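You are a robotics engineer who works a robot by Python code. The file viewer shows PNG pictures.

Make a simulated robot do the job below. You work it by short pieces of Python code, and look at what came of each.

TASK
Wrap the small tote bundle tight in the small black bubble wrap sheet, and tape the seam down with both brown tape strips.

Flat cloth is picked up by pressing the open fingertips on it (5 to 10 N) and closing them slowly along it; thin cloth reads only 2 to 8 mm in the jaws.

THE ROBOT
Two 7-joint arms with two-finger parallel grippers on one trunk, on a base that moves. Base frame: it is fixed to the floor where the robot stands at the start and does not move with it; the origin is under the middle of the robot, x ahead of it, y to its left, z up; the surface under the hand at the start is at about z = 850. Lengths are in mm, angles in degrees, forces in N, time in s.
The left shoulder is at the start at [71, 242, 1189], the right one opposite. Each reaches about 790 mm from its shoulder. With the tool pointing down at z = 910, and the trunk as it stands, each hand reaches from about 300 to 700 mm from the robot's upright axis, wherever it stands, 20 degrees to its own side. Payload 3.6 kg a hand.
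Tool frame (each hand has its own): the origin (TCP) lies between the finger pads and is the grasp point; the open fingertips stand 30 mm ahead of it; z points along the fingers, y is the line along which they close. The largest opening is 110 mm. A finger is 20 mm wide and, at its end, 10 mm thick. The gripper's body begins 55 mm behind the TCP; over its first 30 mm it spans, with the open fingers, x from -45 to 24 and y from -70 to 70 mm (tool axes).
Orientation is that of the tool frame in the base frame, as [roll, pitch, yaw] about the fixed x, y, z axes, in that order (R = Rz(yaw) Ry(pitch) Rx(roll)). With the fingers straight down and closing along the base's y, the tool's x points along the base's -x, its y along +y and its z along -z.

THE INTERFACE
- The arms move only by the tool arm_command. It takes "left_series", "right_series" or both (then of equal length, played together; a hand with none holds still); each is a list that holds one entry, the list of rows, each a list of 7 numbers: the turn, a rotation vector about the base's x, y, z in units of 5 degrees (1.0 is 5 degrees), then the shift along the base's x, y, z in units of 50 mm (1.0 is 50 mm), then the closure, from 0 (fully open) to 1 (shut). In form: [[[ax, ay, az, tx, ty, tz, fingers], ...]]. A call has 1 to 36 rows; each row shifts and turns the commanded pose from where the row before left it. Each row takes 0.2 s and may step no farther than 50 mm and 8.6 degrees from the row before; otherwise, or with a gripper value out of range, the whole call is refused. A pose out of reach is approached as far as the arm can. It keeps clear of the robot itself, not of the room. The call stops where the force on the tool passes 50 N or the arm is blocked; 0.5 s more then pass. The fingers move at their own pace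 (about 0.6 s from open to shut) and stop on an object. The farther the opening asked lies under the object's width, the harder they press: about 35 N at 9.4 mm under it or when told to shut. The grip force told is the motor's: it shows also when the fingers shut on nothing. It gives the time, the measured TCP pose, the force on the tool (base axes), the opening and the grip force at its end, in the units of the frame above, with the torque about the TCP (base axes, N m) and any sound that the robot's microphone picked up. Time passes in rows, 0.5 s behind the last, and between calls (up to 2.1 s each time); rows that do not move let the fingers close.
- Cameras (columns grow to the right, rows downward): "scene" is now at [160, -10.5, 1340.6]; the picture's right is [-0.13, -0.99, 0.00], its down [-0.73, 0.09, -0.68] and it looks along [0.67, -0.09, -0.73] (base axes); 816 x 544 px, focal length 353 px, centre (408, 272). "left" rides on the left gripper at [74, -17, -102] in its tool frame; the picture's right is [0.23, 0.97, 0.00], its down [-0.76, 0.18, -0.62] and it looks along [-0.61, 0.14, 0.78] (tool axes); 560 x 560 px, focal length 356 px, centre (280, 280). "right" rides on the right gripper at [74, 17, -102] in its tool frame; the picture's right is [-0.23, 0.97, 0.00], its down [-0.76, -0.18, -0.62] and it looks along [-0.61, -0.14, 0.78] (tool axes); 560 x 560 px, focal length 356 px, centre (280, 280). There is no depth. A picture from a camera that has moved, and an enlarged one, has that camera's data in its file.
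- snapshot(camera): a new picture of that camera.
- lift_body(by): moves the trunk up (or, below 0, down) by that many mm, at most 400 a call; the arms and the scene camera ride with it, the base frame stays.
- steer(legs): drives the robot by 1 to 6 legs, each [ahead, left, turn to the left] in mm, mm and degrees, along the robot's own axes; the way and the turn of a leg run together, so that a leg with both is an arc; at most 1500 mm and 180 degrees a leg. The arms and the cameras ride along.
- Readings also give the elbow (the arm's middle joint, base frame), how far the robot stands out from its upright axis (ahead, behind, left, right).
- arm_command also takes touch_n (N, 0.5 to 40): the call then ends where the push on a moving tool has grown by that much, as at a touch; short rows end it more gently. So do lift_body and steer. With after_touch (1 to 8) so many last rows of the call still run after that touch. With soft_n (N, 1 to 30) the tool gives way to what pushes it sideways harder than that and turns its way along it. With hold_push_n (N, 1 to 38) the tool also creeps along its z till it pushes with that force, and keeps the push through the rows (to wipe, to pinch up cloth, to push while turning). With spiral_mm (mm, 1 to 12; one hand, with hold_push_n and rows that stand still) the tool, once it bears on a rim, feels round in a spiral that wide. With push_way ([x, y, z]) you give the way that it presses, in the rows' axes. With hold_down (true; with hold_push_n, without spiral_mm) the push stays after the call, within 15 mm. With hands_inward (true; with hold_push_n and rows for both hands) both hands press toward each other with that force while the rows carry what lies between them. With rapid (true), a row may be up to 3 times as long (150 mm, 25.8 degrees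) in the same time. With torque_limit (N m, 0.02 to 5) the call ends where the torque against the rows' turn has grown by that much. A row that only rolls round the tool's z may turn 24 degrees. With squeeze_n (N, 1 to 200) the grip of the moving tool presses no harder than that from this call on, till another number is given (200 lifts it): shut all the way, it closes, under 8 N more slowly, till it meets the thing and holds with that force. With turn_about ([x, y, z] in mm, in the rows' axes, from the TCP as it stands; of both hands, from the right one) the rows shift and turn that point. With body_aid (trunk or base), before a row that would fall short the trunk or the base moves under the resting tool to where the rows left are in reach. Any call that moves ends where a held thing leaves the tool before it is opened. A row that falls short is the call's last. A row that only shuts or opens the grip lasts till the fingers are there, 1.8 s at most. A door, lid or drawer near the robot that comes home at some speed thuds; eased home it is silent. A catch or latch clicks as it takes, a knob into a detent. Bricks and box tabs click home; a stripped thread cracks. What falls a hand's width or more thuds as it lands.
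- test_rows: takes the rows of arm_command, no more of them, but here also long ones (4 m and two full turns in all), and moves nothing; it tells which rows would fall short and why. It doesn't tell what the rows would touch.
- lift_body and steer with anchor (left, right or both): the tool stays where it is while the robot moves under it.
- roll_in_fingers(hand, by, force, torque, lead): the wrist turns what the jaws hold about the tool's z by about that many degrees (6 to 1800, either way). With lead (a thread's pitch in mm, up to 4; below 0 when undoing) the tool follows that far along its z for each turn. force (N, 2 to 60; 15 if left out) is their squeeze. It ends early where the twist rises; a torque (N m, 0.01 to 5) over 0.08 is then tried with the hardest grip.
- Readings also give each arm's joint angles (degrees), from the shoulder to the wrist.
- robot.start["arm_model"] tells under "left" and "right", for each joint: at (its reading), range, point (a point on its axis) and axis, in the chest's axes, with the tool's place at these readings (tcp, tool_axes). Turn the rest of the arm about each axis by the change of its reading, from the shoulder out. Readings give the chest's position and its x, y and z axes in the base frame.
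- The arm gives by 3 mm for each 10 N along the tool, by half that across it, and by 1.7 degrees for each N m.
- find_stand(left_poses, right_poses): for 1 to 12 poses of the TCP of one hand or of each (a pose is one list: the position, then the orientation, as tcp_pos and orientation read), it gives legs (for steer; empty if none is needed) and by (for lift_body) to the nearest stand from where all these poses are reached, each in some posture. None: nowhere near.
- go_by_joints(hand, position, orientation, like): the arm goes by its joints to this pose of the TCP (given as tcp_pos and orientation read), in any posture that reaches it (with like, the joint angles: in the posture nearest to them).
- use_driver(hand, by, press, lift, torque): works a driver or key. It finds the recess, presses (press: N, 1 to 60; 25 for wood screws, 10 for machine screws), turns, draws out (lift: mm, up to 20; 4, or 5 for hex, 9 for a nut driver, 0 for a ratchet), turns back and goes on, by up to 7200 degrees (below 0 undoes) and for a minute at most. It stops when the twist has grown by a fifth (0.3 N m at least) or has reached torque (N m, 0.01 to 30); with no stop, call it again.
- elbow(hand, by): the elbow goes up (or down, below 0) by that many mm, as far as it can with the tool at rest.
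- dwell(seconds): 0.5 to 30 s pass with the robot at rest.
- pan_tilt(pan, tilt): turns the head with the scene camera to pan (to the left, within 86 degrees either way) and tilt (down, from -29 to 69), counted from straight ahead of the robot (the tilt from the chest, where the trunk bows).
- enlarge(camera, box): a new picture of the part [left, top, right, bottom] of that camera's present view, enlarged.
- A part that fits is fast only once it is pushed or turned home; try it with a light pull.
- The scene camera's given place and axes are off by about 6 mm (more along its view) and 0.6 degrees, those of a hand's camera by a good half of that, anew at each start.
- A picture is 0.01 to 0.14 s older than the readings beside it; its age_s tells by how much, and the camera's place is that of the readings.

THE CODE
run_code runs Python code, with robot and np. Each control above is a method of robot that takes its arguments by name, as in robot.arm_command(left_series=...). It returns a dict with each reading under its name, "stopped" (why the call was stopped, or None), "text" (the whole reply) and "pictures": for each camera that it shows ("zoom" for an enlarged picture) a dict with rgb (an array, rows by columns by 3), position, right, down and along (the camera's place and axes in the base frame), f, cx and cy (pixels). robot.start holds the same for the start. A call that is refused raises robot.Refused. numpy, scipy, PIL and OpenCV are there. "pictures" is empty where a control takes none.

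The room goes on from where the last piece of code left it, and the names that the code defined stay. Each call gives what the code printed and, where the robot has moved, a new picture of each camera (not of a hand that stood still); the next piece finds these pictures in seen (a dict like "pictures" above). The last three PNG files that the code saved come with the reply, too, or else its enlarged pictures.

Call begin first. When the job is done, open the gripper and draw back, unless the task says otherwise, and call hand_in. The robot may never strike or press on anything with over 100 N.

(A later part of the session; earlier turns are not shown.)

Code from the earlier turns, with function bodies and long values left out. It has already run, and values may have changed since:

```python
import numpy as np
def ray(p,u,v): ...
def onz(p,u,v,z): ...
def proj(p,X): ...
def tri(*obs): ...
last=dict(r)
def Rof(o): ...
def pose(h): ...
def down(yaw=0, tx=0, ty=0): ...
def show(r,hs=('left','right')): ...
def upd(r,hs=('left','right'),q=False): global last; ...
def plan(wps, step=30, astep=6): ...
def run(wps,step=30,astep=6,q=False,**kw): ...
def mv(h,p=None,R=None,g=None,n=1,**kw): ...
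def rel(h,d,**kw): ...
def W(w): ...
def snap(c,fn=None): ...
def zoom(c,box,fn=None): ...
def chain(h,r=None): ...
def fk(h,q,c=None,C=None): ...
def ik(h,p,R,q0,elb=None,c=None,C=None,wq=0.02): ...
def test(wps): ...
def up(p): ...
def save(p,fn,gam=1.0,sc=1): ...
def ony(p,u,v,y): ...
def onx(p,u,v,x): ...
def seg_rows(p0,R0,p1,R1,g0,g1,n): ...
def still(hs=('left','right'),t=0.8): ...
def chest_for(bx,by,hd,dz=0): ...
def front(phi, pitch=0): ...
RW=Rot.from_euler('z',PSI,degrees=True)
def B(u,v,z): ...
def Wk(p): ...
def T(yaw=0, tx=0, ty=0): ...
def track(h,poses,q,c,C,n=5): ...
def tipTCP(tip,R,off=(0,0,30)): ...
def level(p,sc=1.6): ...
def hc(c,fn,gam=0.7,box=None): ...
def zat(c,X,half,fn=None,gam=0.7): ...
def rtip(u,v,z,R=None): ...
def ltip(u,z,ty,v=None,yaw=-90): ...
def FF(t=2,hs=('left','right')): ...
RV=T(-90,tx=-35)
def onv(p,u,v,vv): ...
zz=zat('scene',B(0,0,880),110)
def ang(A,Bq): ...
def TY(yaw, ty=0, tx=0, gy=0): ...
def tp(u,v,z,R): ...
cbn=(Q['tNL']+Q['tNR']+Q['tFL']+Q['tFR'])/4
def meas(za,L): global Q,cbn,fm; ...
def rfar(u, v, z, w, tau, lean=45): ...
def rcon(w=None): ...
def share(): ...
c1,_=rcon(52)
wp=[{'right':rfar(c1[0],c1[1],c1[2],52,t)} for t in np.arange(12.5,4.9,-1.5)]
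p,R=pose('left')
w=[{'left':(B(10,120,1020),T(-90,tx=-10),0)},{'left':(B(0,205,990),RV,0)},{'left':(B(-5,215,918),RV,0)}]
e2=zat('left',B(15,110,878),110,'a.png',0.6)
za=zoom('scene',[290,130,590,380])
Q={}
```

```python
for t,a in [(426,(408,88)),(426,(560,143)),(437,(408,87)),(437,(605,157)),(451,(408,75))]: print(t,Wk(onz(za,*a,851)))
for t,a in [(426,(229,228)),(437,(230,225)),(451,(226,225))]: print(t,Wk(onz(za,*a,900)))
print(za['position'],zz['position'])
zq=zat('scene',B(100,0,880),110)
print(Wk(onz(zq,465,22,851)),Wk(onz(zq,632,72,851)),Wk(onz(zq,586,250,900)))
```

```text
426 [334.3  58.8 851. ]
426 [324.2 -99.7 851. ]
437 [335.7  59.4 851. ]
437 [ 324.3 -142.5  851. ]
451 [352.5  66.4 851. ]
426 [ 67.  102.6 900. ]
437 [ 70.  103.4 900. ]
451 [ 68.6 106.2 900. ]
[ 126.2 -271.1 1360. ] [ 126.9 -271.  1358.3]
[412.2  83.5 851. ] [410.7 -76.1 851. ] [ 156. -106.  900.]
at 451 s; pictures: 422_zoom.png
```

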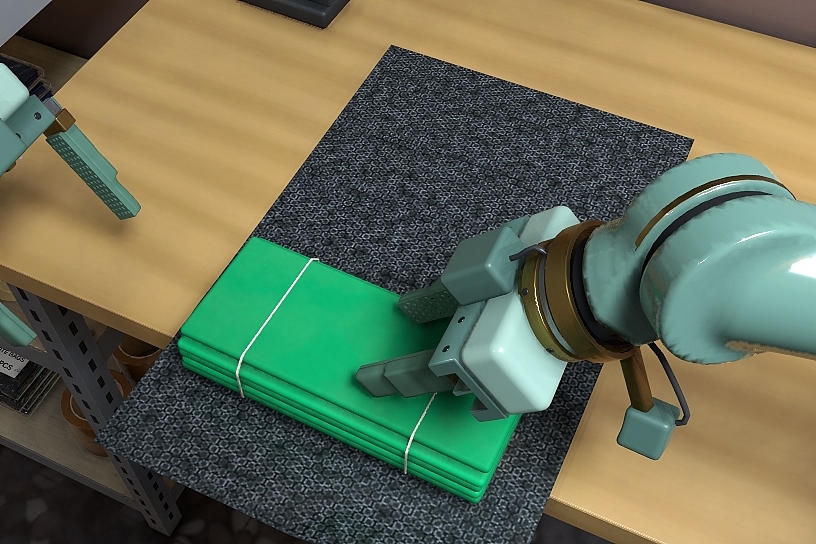

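```python
FF(6);share()
za2=zoom('scene',[270,140,570,410]);save(za2,'a.png',0.7)
print(proj(za2,B(353.3,130.2,851)),proj(za2,B(350.8,-146.2,851)))
mv('left',B(-50,225,925),RV,step=10)
e1=hc('left','b.png',0.6);FF(1);share()
```

```text
left tip [ -5.9 197.  892.7] F [0.4 0.7 0.6] w 109.7 gf 0.0 |  right tip [ 21.7 -19.9 909.5] F [-2.4 -0.6  8.9] w 51.2 gf 0.0 |
  centre of push u 51.2 far [ 54.9 -27.  901.9] near [-12.2 -27.  905.8]
[395.5  32.6] [640.8 109.5]
t 458.3 stopped None
  left pos [307.4, 104.5, 926.3] ori [179.9, 35.1, 92.1] F [-0.3, 0.7, -0.3] w 109.7 gf 0.0 elb [16.7, 211.7, 1110.9]
  left tip [-49.6 209.5 901.9] F [-0.3  0.  -0.8] w 109.7 gf 0.1 |  right tip [ 21.6 -19.9 909.5] F [-2.1  0.7  8.2] w 51.2 gf 0.1 |
  centre of push u 52.4 far [ 54.8 -26.9 901.8] near [-12.3 -27.2 905.8]
at 459 s; pictures: scene, left, a.png, b.png
```

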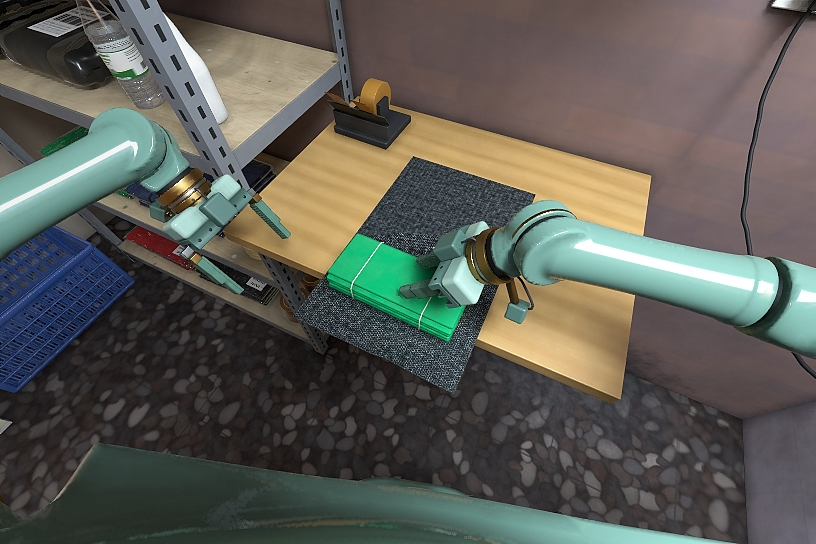

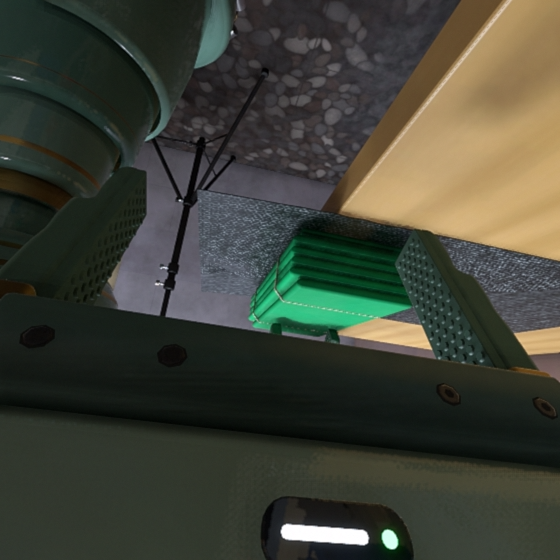

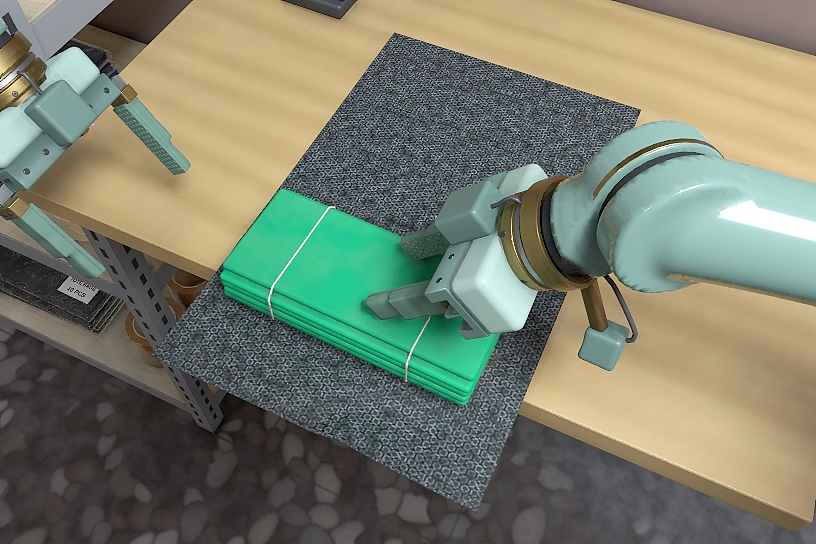

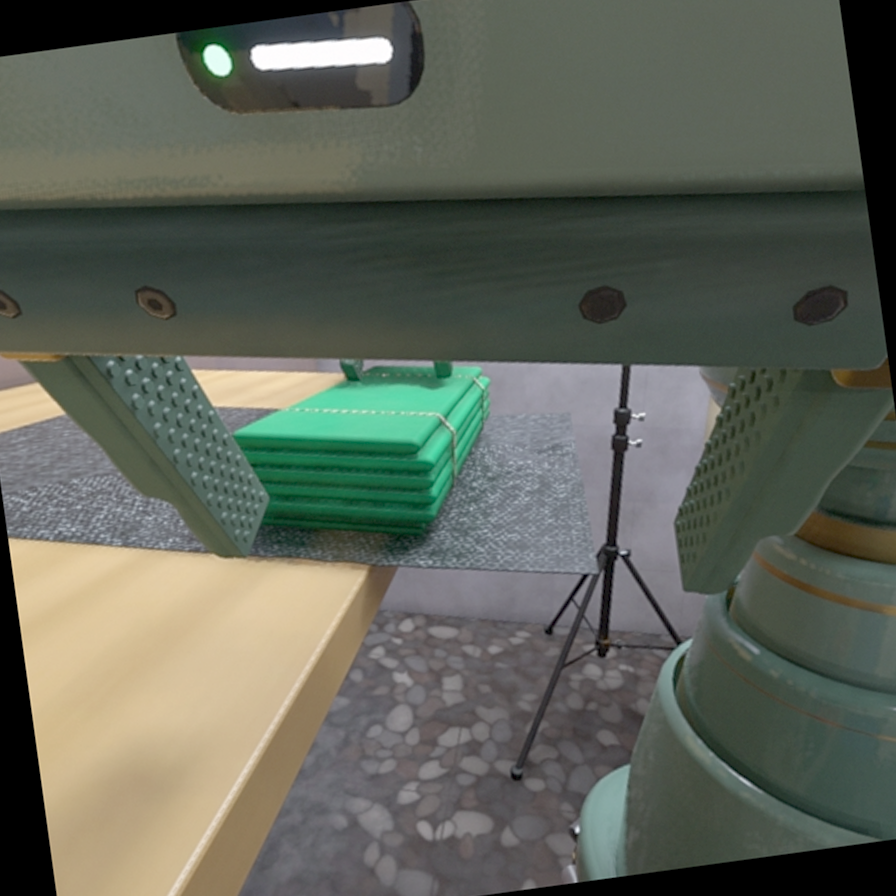

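```python
mv('left',B(-40,230,1000),T(-70,tx=-15),step=15,q=True)
r=mv('right',pose('right')[0]+RW.apply([35,0,0]),step=4,hold_push_n=8,push_way=[0,0,-1])
za2=zoom('scene',[270,120,570,390]);save(za2,'a.png',0.7)
r=mv('right',pose('right')[0]+RW.apply([35,0,0]),step=4,hold_push_n=8,push_way=[0,0,-1])
za3=zoom('scene',[270,120,570,390]);save(za3,'b.png',0.7)
print(rcon())
```

```text
t 462.9 stopped None
  right pos [427.0, -159.4, 929.4] ori [175.1, 44.8, -90.9] F [-2.5, 0.2, 8.1] w 51.2 gf 0.0 elb [421.7, -579.5, 1090.8]
t 465.1 stopped None
  right pos [461.2, -157.6, 929.5] ori [175.3, 44.6, -90.9] F [-1.6, 0.2, 6.4] w 51.3 gf 0.1 elb [424.7, -576.1, 1099.1]
(array([125.3, -27.4, 900.6]), array([ 58.1, -27.5, 904.6]))
at 465 s; pictures: scene, right, left, a.png, b.png
```

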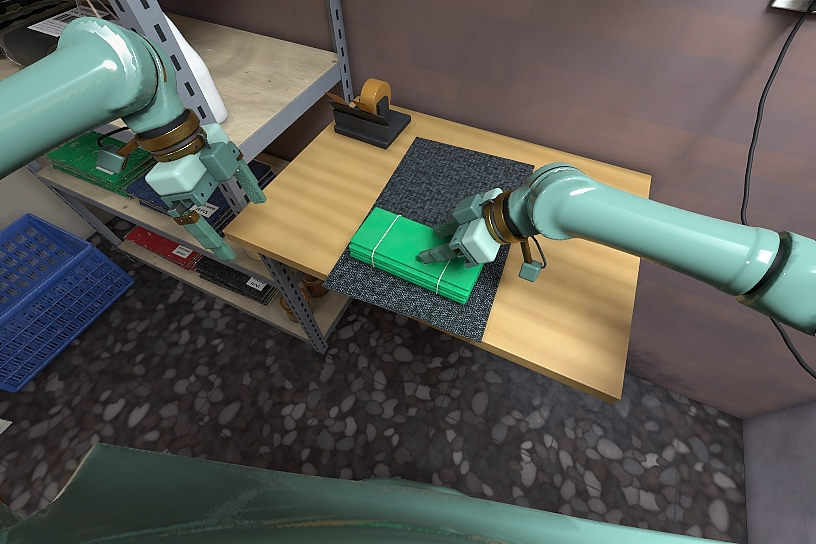

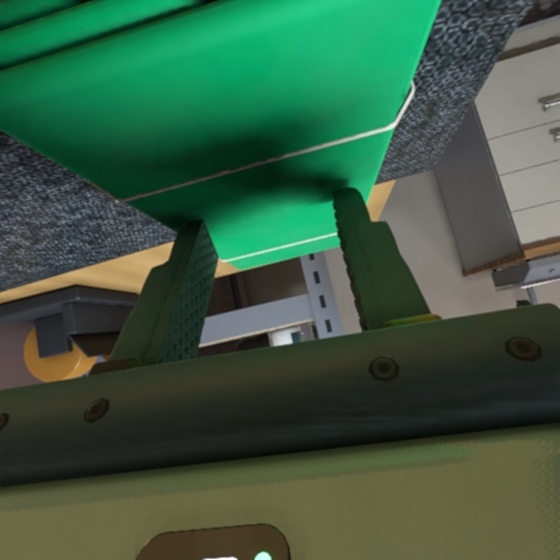

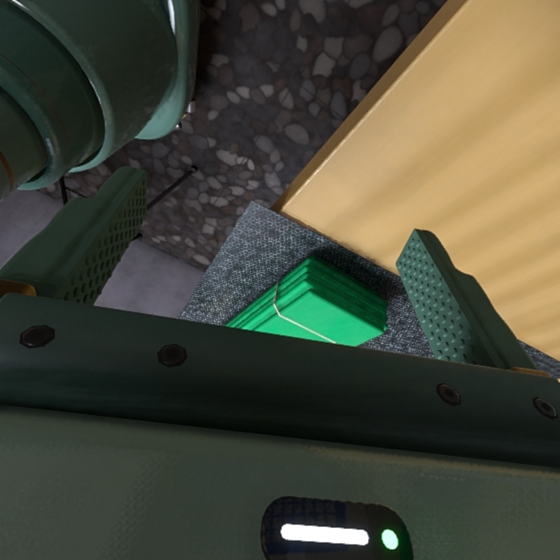

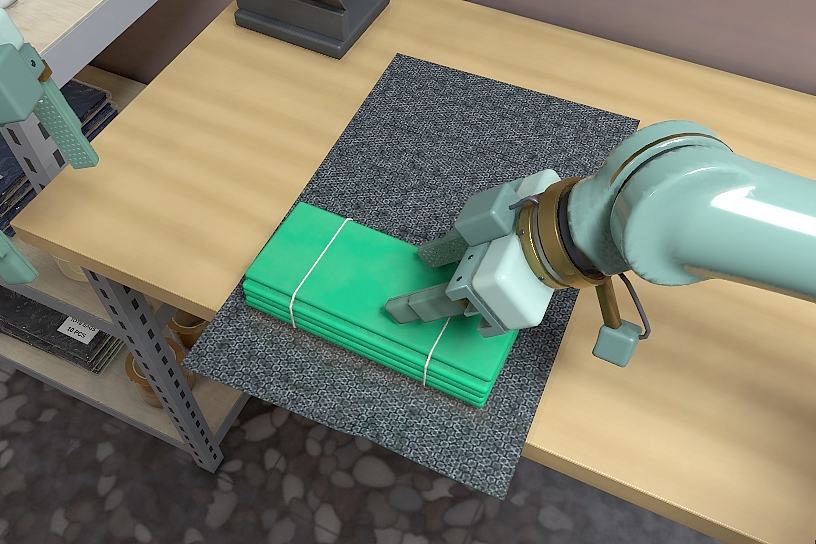

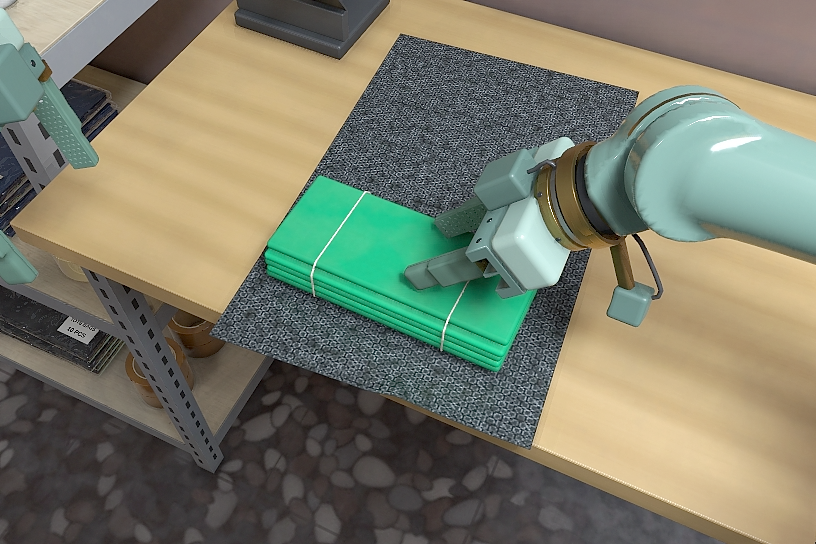

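```python
for z_,L in ((za2,[('shFL',(398,53),851),('shFR',(640,121),851),('shL',(300,200),851),('shR',(526,444),851),('tNL',(245,273),900),('tNR',(490,380),900),('tFL',(301,202),900)]),(za3,[('shFL',(401,34),851),('shFR',(639,92),851),('shL',(305,190),851),('shR',(533,445),851),('tNL',(266,246),900),('tNR',(506,346),900),('tFL',(319,177),900),('NL',(210,332),853),('NR',(531,449),853)])):
    Q={n:Wk(onz(z_,*a,z)) for n,a,z in L};print({k:v[:2].round(1).tolist() for k,v in Q.items()})
    print(ang(Q['shL'],Q['shFL']),ang(Q['shR'],Q['shFR']),ang(Q['shFR'],Q['shFL'])-90,ang(Q['tNR'],Q['tNL'])-90,(Q['shFL']+Q['shFR'])/2,(Q['tNR']+Q['tFL'])/2)
```

```text
{'shFL': [386.4, 142.4], 'shFR': [392.7, -134.8], 'shL': [141.5, 132.9], 'shR': [-3.2, -145.9], 'tNL': [15.9, 107.8], 'tNR': [9.5, -105.3], 'tFL': [102.5, 104.6]}
2.22 1.61 1.2999999999999972 -1.7000000000000028 [389.6   3.8 851. ] [ 56.   -0.3 900. ]
{'shFL': [420.0, 154.1], 'shFR': [438.1, -122.3], 'shL': [155.1, 135.0], 'shR': [-1.5, -151.0], 'tNL': [47.4, 106.9], 'tNR': [42.0, -105.9], 'tFL': [135.7, 104.8], 'NL': [-22.8, 127.1], 'NR': [-6.2, -150.6]}
4.13 3.73 3.739999999999995 -1.4500000000000028 [429.1  15.9 851. ] [ 88.8  -0.5 900. ]
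at 465 s; pictures: none, as the robot has not moved
```

```python
r=mv('right',pose('right')[0]+RW.apply([-22,0,0]),step=4,hold_push_n=4,push_way=[0,0,-1])
rel('right',[0,0,50],step=10,q=True)
mv('right',B(100,-200,1040),T(90,tx=15),g=0)
za=zoom('scene',[290,130,590,380]);save(za,'a.png',0.7)
```

```text
t 466.7 stopped None
  right pos [441.1, -158.0, 928.9] ori [175.4, 44.5, -91.0] F [1.6, -0.2, 4.4] w 51.8 gf 0.7 elb [425.3, -576.6, 1095.1]
t 469.8 stopped None
  right pos [474.3, -318.3, 1040.0] ori [-180.0, 15.5, -87.6] F [1.0, 0.0, 0.3] w 109.7 gf 0.1 elb [431.1, -656.3, 1221.2]
at 470 s; pictures: scene, right, a.png
```

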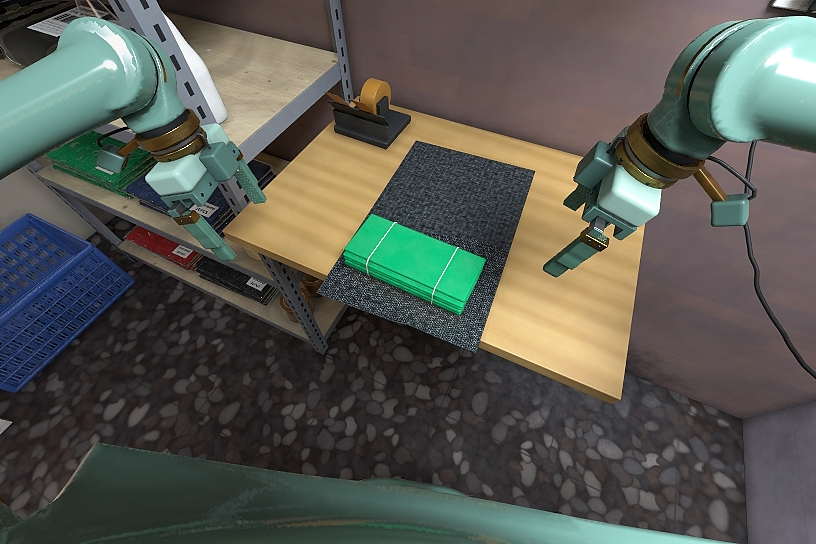

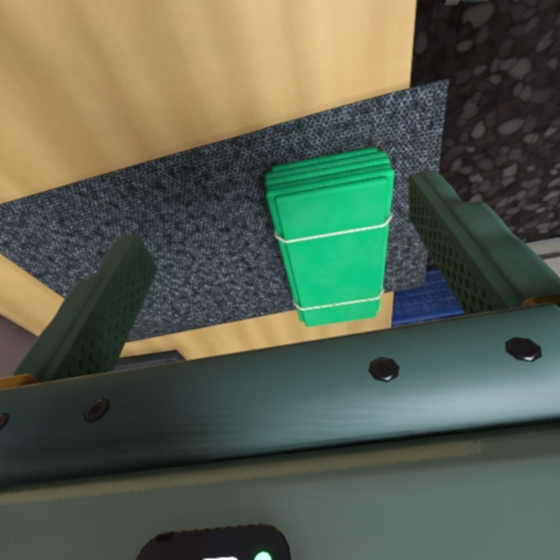

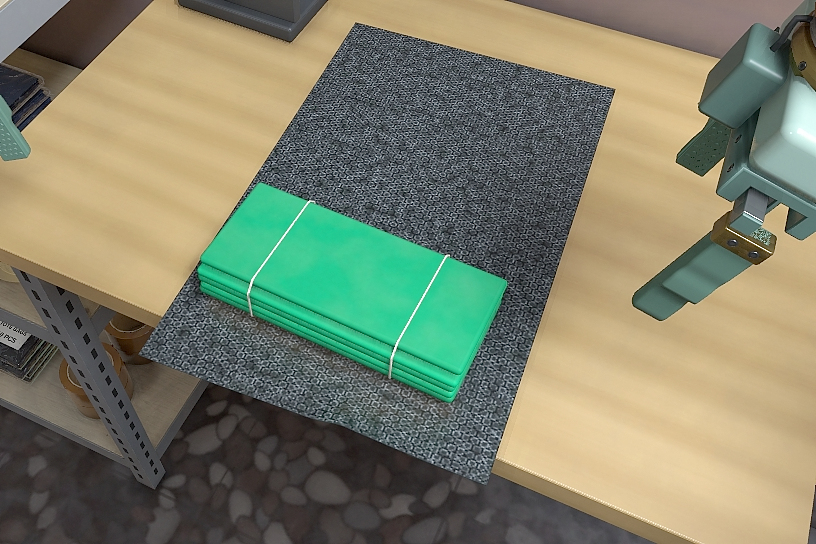

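```python
meas(za,[('shFL',(356,23),851),('shFR',(615,88),851),('shL',(260,172),851),('shR',(496,456),851),('shNL',(139,355),853),('shNR',(488,484),852),('tNL',(201,256),900),('tNR',(463,375),900),('tFL',(260,182),900),('tFR',(509,280),900)])
ysh=ang(Q['shR'],Q['shFR']);nm=(Q['shNL']+Q['shNR'])[:2]/2+[2.6,1.4];dd=np.array([np.cos(np.radians(ysh)),np.sin(np.radians(ysh))])
e0=nm+dd*16+np.array([-dd[1],dd[0]])*12;print(nm,e0)
Rg=TY(-90,ty=-65,gy=ysh)
pg=tipTCP(B(e0[0],e0[1],852),Rg)
pre=pg-Rg.apply([0,0,42])+[0,0,-14]
w=[{'left':(B(-20,120,1020),T(-80),W(36))},{'left':(B(0,20,1000),T(-90,ty=-15),None)},{'left':(B(-75,5,935),T(-90,ty=-55),None)},{'left':(pre,Rg,None)}]
if test(w+[{'left':(pg,Rg,None)}]): run(w)
mv('left',pg+[0,0,-4],Rg,step=6,q=True)
mv('left',pg,Rg,step=3)
yb=(ang(Q['tNR'],Q['tNL'])+ang(Q['tFR'],Q['tFL']))/2-90
w=[{'right':(B(cbn[0]+1.5,cbn[1]+1.4,978),T(90+yb),0)}]
if test(w): run(w,step=20)
hc('left','a.png');b6=up(snap('right'));save(b6,'b.png',0.8,2)
```

```text
{'shFL': [406.4, 148.9], 'shFR': [422.6, -127.0], 'shL': [170.2, 136.2], 'shR': [-0.3, -147.9], 'shNL': [-40.3, 126.0], 'shNR': [-22.9, -149.6], 'tNL': [34.1, 107.7], 'tNR': [22.7, -107.5], 'tFL': [120.3, 104.1], 'tFR': [113.1, -110.3]}
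sheet 3.09 2.83 3.3599999999999994 bundle -3.030000000000001 -1.9200000000000017
[ 72.6  -1.5 900. ] [414.5  11.  851. ] 342.1543248503406 2.09
[-29.  -10.4] [-13.6   2.4]
left hand would fall short: row 4 (row 4: joint 4 at its end (1 is at the shoulder); short by 17.0 mm and 7.0 degrees; another posture of the arm reaches the last pose; with body_aid the robot looks for a place from which the rows are in reach)
t 480.4 stopped None
  left pos [326.7, -120.7, 866.3] ori [115.1, -0.1, 95.1] F [0.2, 0.6, -0.2] w 109.7 gf 0.1 elb [1.9, 109.1, 972.0]
t 483.1 stopped None
  right pos [439.7, -117.8, 977.9] ori [-179.8, -0.2, -89.9] F [-0.4, 0.7, -0.4] w 109.7 gf 0.0 elb [424.5, -401.9, 1210.3]
at 483 s; pictures: scene, right, left, a.png, b.png
```

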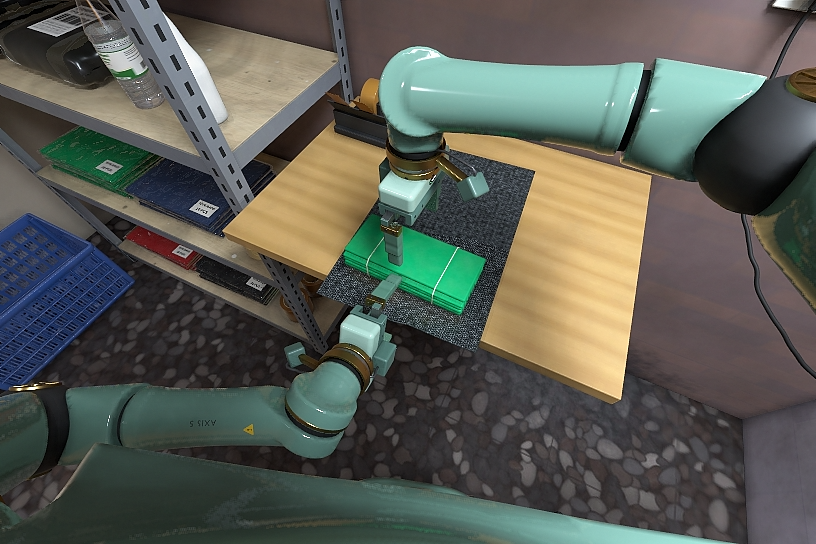

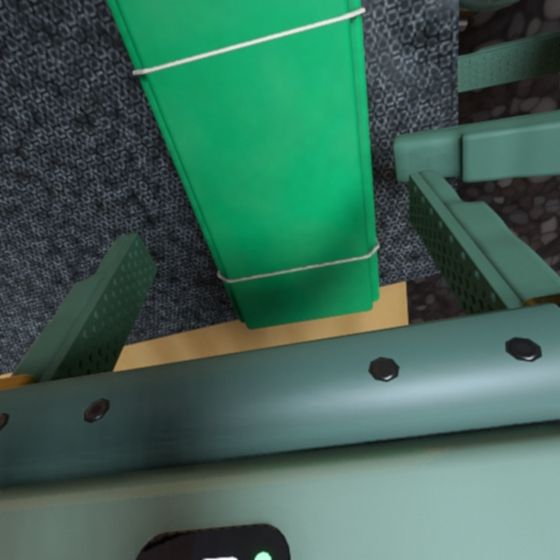

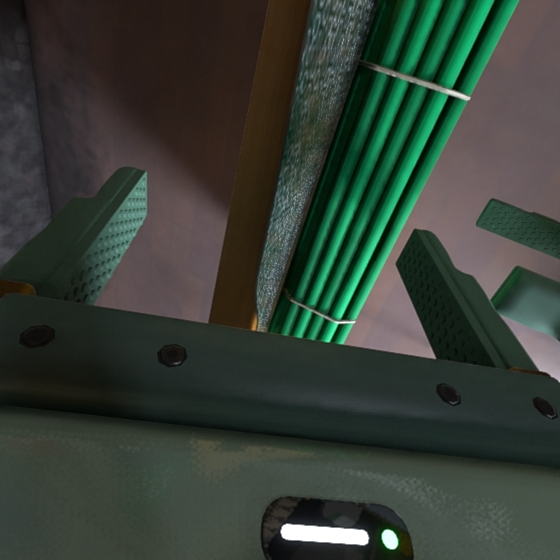

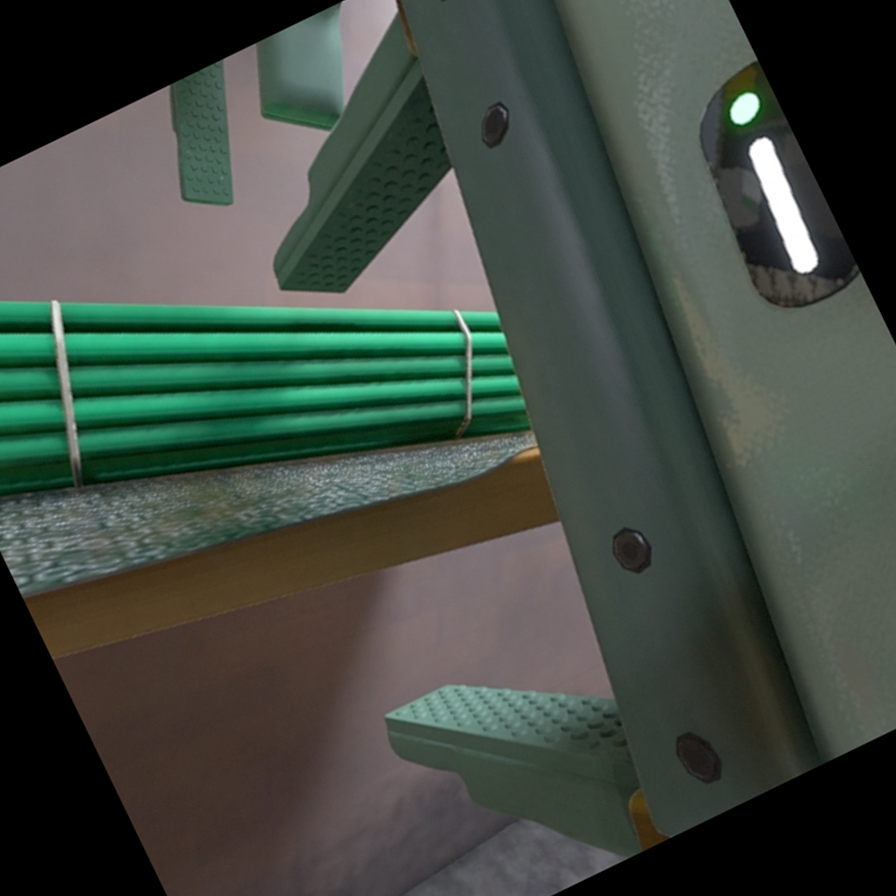

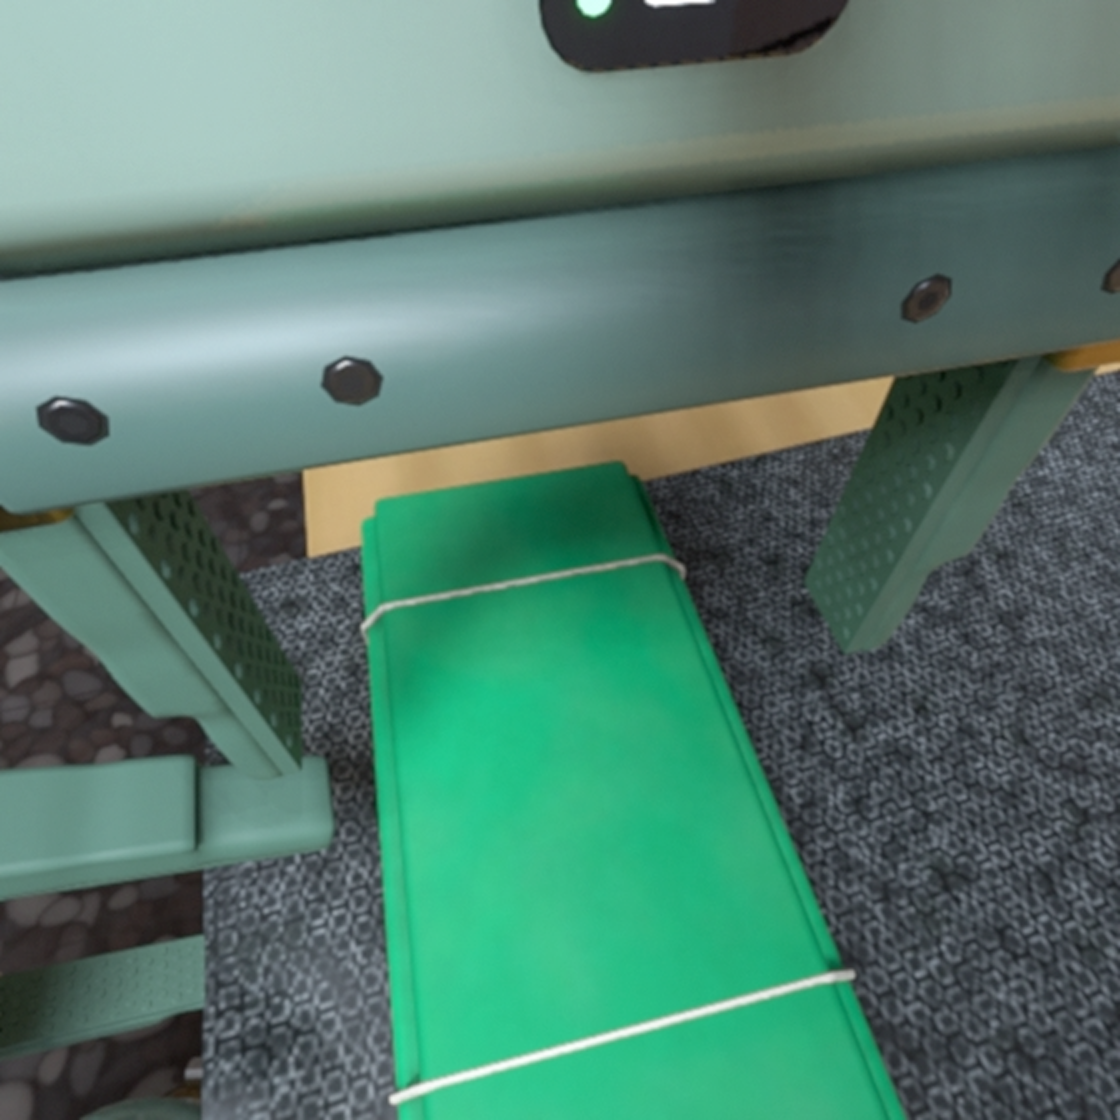

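```python
def go(w,**kw):
    if not test(w): raise RuntimeError('rows would fall short')
    r=run(w,**kw)
    if r['stopped'] and 'as much as was asked' not in r['stopped']: raise RuntimeError(r['stopped'])
    return r
mv('left',g=W(20),n=5,q=True);mv('left',g=1.0,n=5)
p,R=pose('right')
mv('right',p+[0,0,-38],T(90+yb),step=10,q=True)
r=mv('right',[p[0],p[1],890],T(90+yb),step=5,touch_n=5)
mv('right',g=W(74),n=4)
still(('right',),1.0)
rel('right',[0,0,35],step=5,q=True)
mv('right',B(112,2,924),T(90),step=6,astep=1,q=True)
Rg=TY(-90,ty=-72,gy=-0.8)
mv('left',tipTCP(B(-22,13,854),Rg),Rg,step=2,astep=1)
FF(1)
za=zoom('scene',[290,130,590,380]);save(za,'a.png',0.7)
```

```text
t 486.3 stopped None
  left pos [325.9, -120.6, 865.5] ori [115.2, 0.0, 95.4] F [0.6, -0.1, 0.3] w 2.3 gf 35.2 elb [4.1, 105.8, 971.9]
t 490.1 stopped None
  right pos [439.1, -116.9, 891.6] ori [-180.0, -0.1, -90.3] F [-0.1, -0.9, 0.1] w 109.7 gf 0.1 elb [414.3, -393.2, 1155.7]
t 491.8 stopped None
  right pos [441.0, -116.6, 891.9] ori [179.9, -0.1, -89.9] F [-0.9, 0.5, 0.0] w 76.6 gf 10.7 elb [414.3, -393.2, 1155.7]
t 492.8 stopped None
  right pos [441.0, -116.5, 892.0] ori [179.9, -0.1, -89.8] F [0.0, -0.2, -0.5] w 76.3 gf 9.6 elb [415.6, -395.0, 1155.3]
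t 499.2 stopped None
  left pos [317.2, -109.1, 864.1] ori [107.9, -0.2, 91.5] F [-0.6, 0.4, -0.6] w 2.3 gf 34.9 elb [-8.7, 129.6, 987.6]
  left tip [-20.1  12.5 854.8] F [-0.6  0.  -0.3] w 2.3 gf 35.0 |  right tip [112.3   3.  894.1] F [ 0.4 -0.8 -1.4] w 76.3 gf 9.0 |
at 500 s; pictures: scene, right, left, a.png
```

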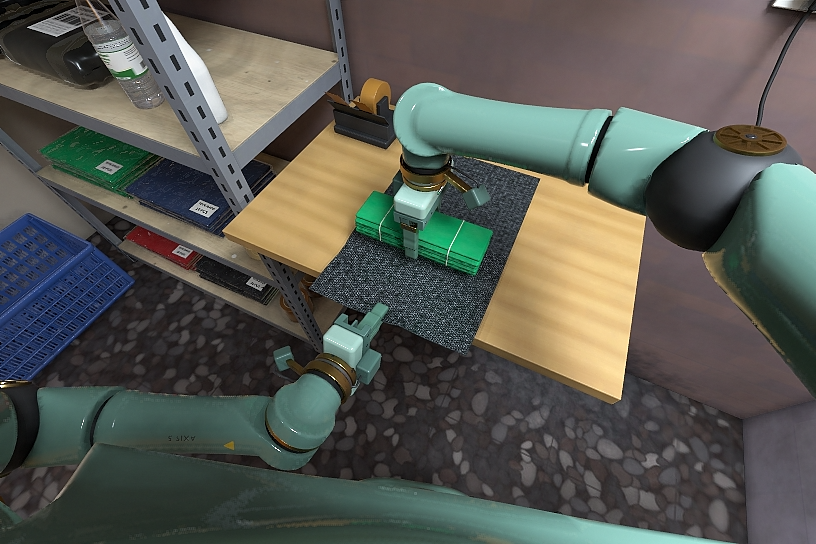

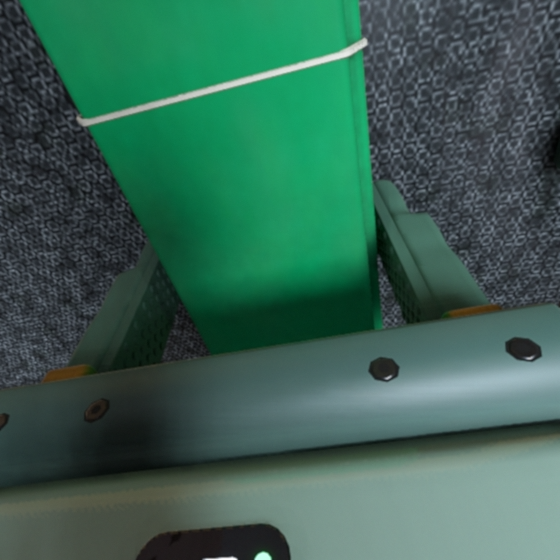

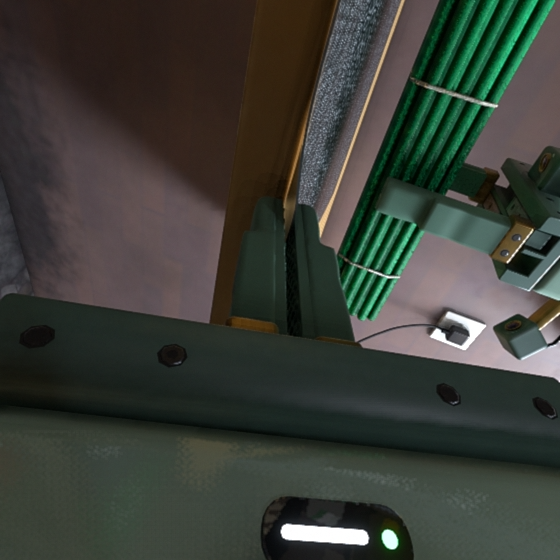

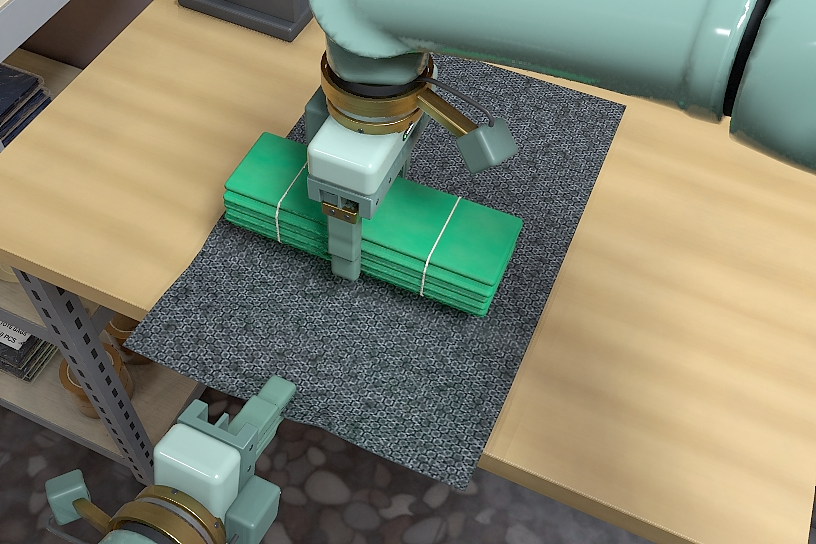

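```python
P=[Wk(onz(za,*a,z)) for a,z in [((627,106),851),((550,290),851),((481,456),851),((467,489),851),((123,345),853),((305,113),851),((440,56),851)]]
print(np.array(P));ys=[ang(P[1],P[0]),ang(P[2],P[0]),ang(P[0],P[6])-90,ang(P[4],P[5])];print(ys)
ysh=float(np.mean(ys[:3]));nm=(P[3]+P[4])/2;dd=np.array([np.cos(np.radians(ysh)),np.sin(np.radians(ysh))])
ct=P[0][:2]+np.array([-dd[1],dd[0]])*138.7-dd*(447-155)+[2.6,1.4];print(ysh,nm,ct)
Rp=T(90.2+ysh)
mv('right',B(ct[0],ct[1],908),Rp,step=5,astep=1,q=True)
mv('right',B(ct[0],ct[1],902),Rp,step=5,astep=1)
r=mv('right',B(ct[0],ct[1],890),Rp,step=1.5,touch_n=3)
mv('right',g=0,n=9)
still(('right',),1.0)
rel('right',[0,0,80],step=10,q=True)
mv('right',B(100,-200,1040),T(90,tx=15),g=0)
za=zoom('scene',[290,130,590,380]);save(za,'a.png',0.7)
```

```text
[[ 401.6 -144.   851. ]
 [ 156.1 -140.4  851. ]
 [  -4.9 -138.3  851. ]
 [ -32.2 -137.7  851. ]
 [ -38.1  142.3  853. ]
 [ 257.7  134.7  851. ]
 [ 393.9   48.   851. ]]
[-0.86, -0.81, 2.3100000000000023, -1.47]
0.21333333333333412 [-35.1   2.3 852. ] [111.7  -5. ]
t 502.0 stopped None
  right pos [478.4, -121.8, 901.4] ori [179.9, -0.1, -86.9] F [0.5, -0.9, -2.4] w 76.3 gf 8.2 elb [416.0, -394.0, 1159.5]
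t 504.4 stopped stopped in row 8 (right hand): the force on the tool changed by as much as was asked; the commanded pose now lies on the row's line, as far along as the tool got
  right pos [479.1, -119.7, 890.8] ori [-180.0, -0.1, -87.3] F [0.1, -0.6, 0.3] w 76.3 gf 8.7 elb [409.4, -394.0, 1154.3]
t 506.4 stopped None
  right pos [479.3, -119.4, 890.9] ori [179.8, -0.2, -87.5] F [1.1, 0.8, -0.3] w 110.1 gf 0.0 elb [411.2, -390.8, 1151.8]
t 507.4 stopped None
  right pos [479.3, -119.3, 890.9] ori [179.8, -0.2, -87.5] F [0.4, 0.1, -0.9] w 110.1 gf 0.1 elb [411.2, -390.8, 1151.8]
t 511.4 stopped None
  right pos [473.2, -315.3, 1039.5] ori [-179.6, 15.1, -87.5] F [-0.8, -0.2, 0.1] w 110.1 gf 0.1 elb [430.7, -650.6, 1218.9]
at 511 s; pictures: scene, right, a.png
```

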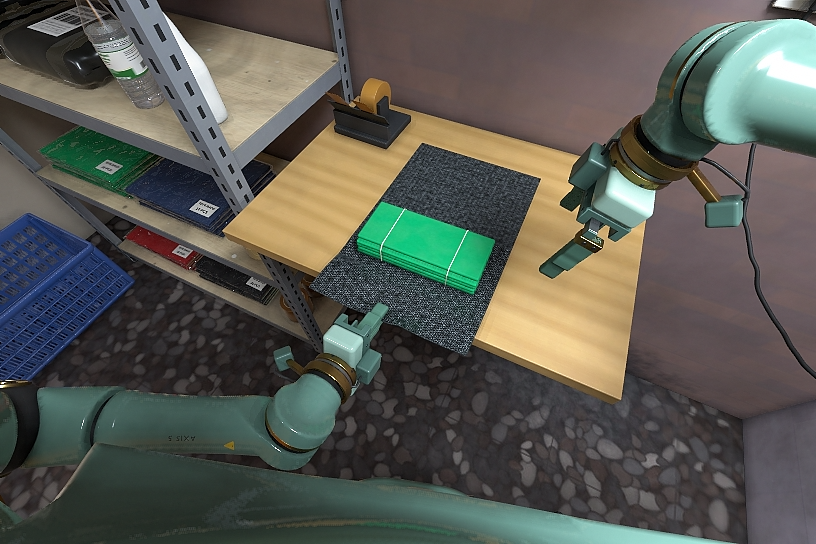

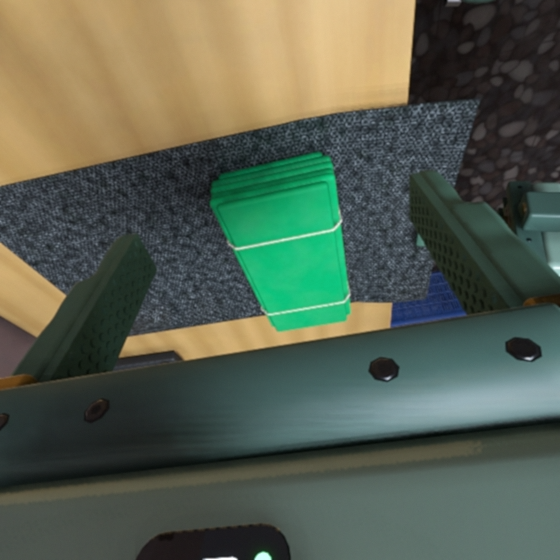

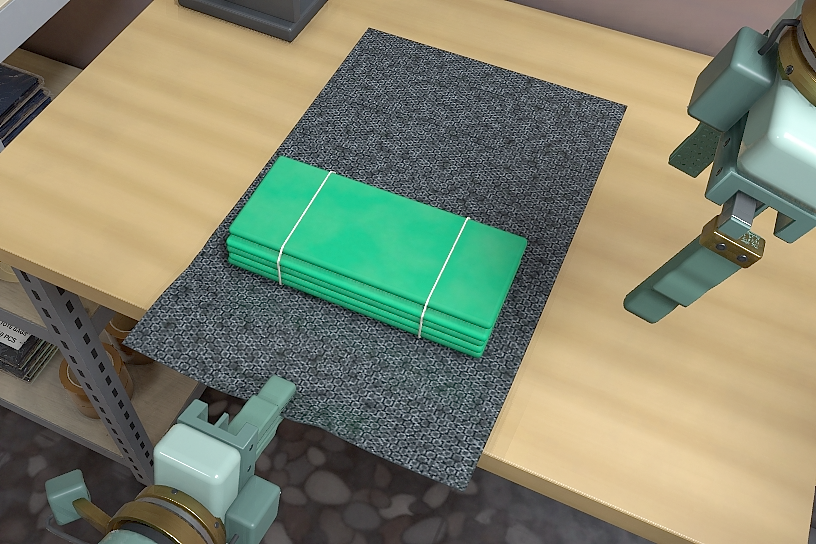

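```python
s=snap('scene','s0.png')
za=zoom('scene',[290,130,590,380]);save(za,'s1.png',0.7)
hc('left','s2.png')
FF(0.6)
print(last['text'])
```

```text
left tip [-20.2  12.3 854.9] F [ 0.4  1.1 -0.5] w 2.3 gf 35.3 |  right tip [  99.2 -191.6 1010.3] F [-0.7  0.3  0.4] w 110.1 gf 0.1 |
time: 512.5
left_tcp_pos: [317.1, -109.3, 864.1]
left_orientation: [107.9, -0.2, 91.5]
left_force: [0.4, 1.1, -0.5]
left_mean force: [-0.14, -0.31, 0.14]
left_moment: [-0.01, 0.03, 0.02]
left_grip_width: 2.3
left_gripper_force: 35.3
left_joint angles: [25.7, 42.7, -83.5, 122.9, -29.8, -73.5, 19.4]
left_elbow: [-8.7, 129.6, 987.6]
right_tcp_pos: [473.4, -315.1, 1039.3]
right_orientation: [-179.6, 15.0, -87.5]
right_force: [-0.7, 0.3, 0.4]
right_mean force: [-0.02, -0.1, 0.05]
right_moment: [-0.01, 0.01, 0.04]
right_grip_width: 110.1
right_gripper_force: 0.1
right_joint angles: [95.9, 46.9, -88.5, 114.6, 117.8, -90.8, 21.9]
right_elbow: [430.2, -651.1, 1217.5]
trunk travel left (down, up): [-336.0, 427.0]
robot x, y, heading: [-0.5, -327.1, 19.5]
stands out: [519.0, 298.0, 497.0, 512.0]
chest position: [39.8, -313.0, 1222.7]
chest axes: [[0.9341, 0.3369, -0.1178], [-0.3392, 0.9407, 0.0], [0.1108, 0.0399, 0.993]]
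head pan, tilt: [8.0, 55.9]
at 512 s; pictures: scene, s0.png, s1.png, s2.png
```

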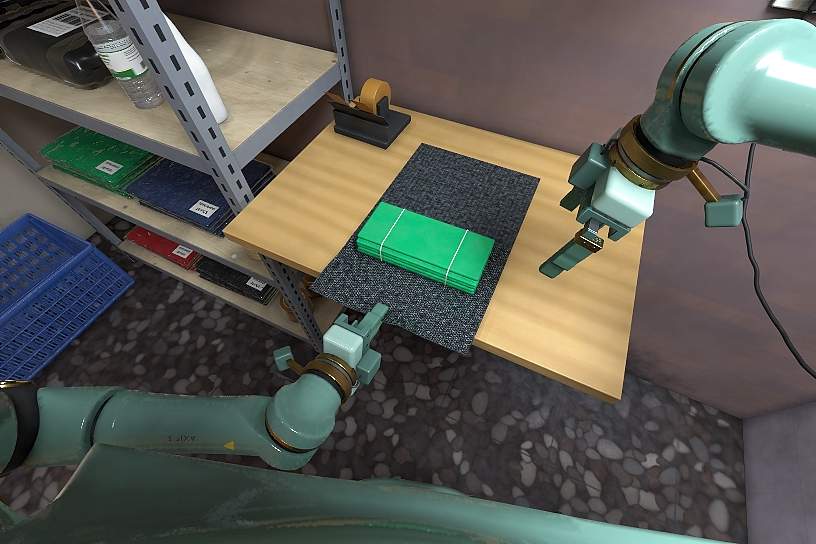

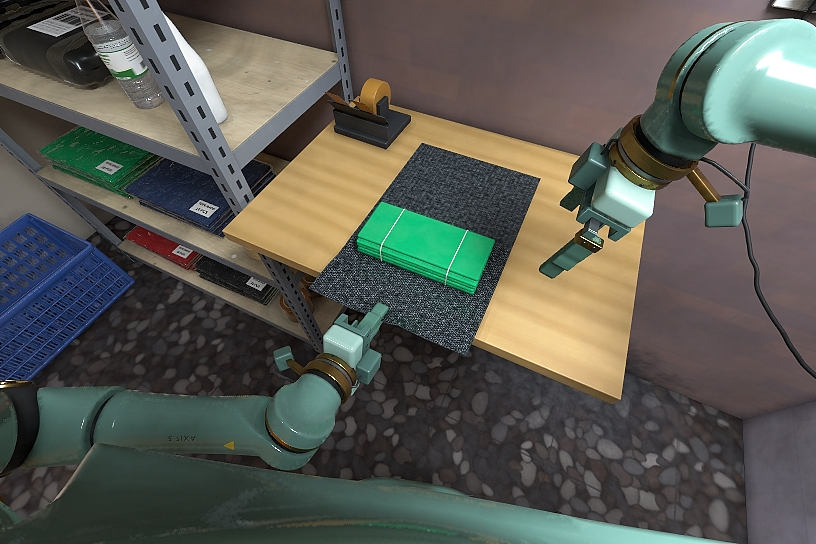

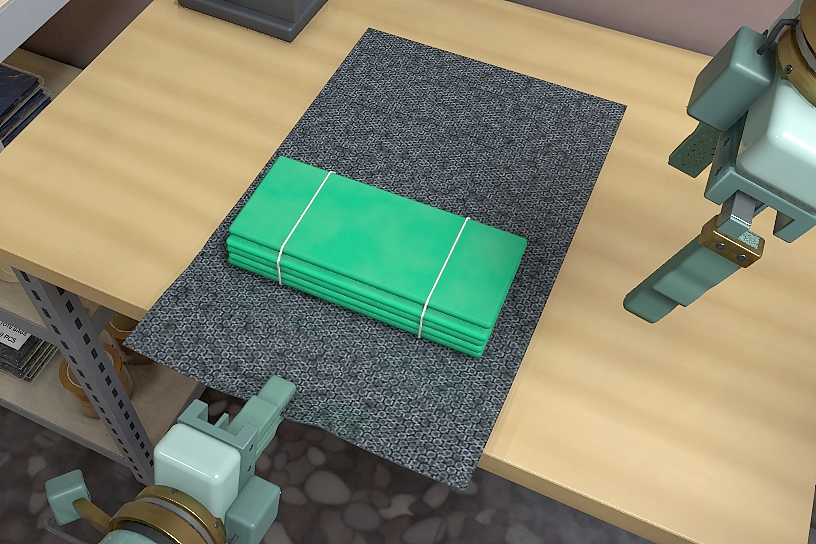

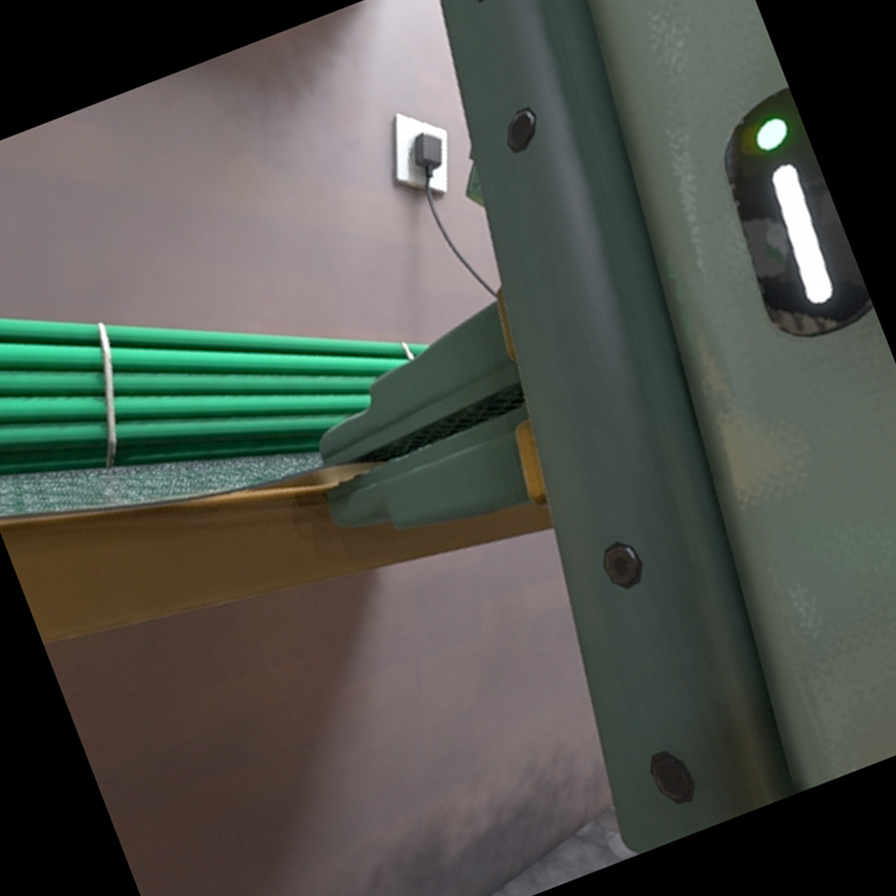

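```python
VL=12
meas(za,[('shFL',(369,28),852),('shFR',(628,106),852),('shR',(481,456),852),('shL',(160,305),852),('tNL',(229,226),901),('tNR',(490,329),901),('tFL',(281,156),901),('tFR',(528,238),901)])
w=[{'right':rfar(140,-60,975,0,22)},{'right':rfar(143,-26,915,0,22)}]
go(w)
FF(1)
p,R,g=rfar(143,-26,895,0,22)
r=mv('right',p,R,g,step=2,touch_n=3)
FF(1.5);print(rcon())
za=zoom('scene',[290,130,590,380]);save(za,'s1.png',0.7)
```

```text
{'shFL': [403.4, 132.4], 'shFR': [400.9, -144.9], 'shR': [-5.4, -138.3], 'shL': [6.4, 137.6], 'tNL': [68.3, 103.0], 'tNR': [65.4, -111.9], 'tFL': [153.0, 102.1], 'tFR': [157.0, -110.8]}
sheet -0.74 -0.94 -0.5300000000000011 bundle -0.7800000000000011 1.0699999999999932
[110.9  -4.4 901. ] [402.1  -6.3 852. ] 291.22721864996066 -0.36
t 514.8 stopped None
  right pos [514.3, -153.7, 942.0] ori [149.9, 41.0, -108.0] F [0.3, 0.3, -1.4] w 0.0 gf 27.5 elb [429.8, -537.1, 1096.7]
  left tip [-20.2  12.4 854.9] F [-0.  -0.3 -0.2] w 2.3 gf 34.4 |  right tip [138.4 -18.8 922.8] F [ 0.   1.  -0.1] w 0.0 gf 26.7 |
t 518.2 stopped stopped in row 9 (right hand): the force on the tool changed by as much as was asked; the commanded pose now lies on the row's line, as far along as the tool got
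  right pos [512.7, -153.8, 929.2] ori [150.0, 40.9, -108.5] F [-0.8, -0.2, 1.9] w 0.0 gf 27.1 elb [422.8, -533.3, 1092.4]
  left tip [-20.3  12.3 854.9] F [-0.1  0.6 -0.7] w 2.3 gf 35.0 |  right tip [137.  -18.5 909.6] F [-1.   0.3  2.6] w 0.0 gf 27.2 |
(array([142.3, -25.6, 901.3]), array([127.5, -25.6, 907.3]))
at 520 s; pictures: scene, right, s1.png
```

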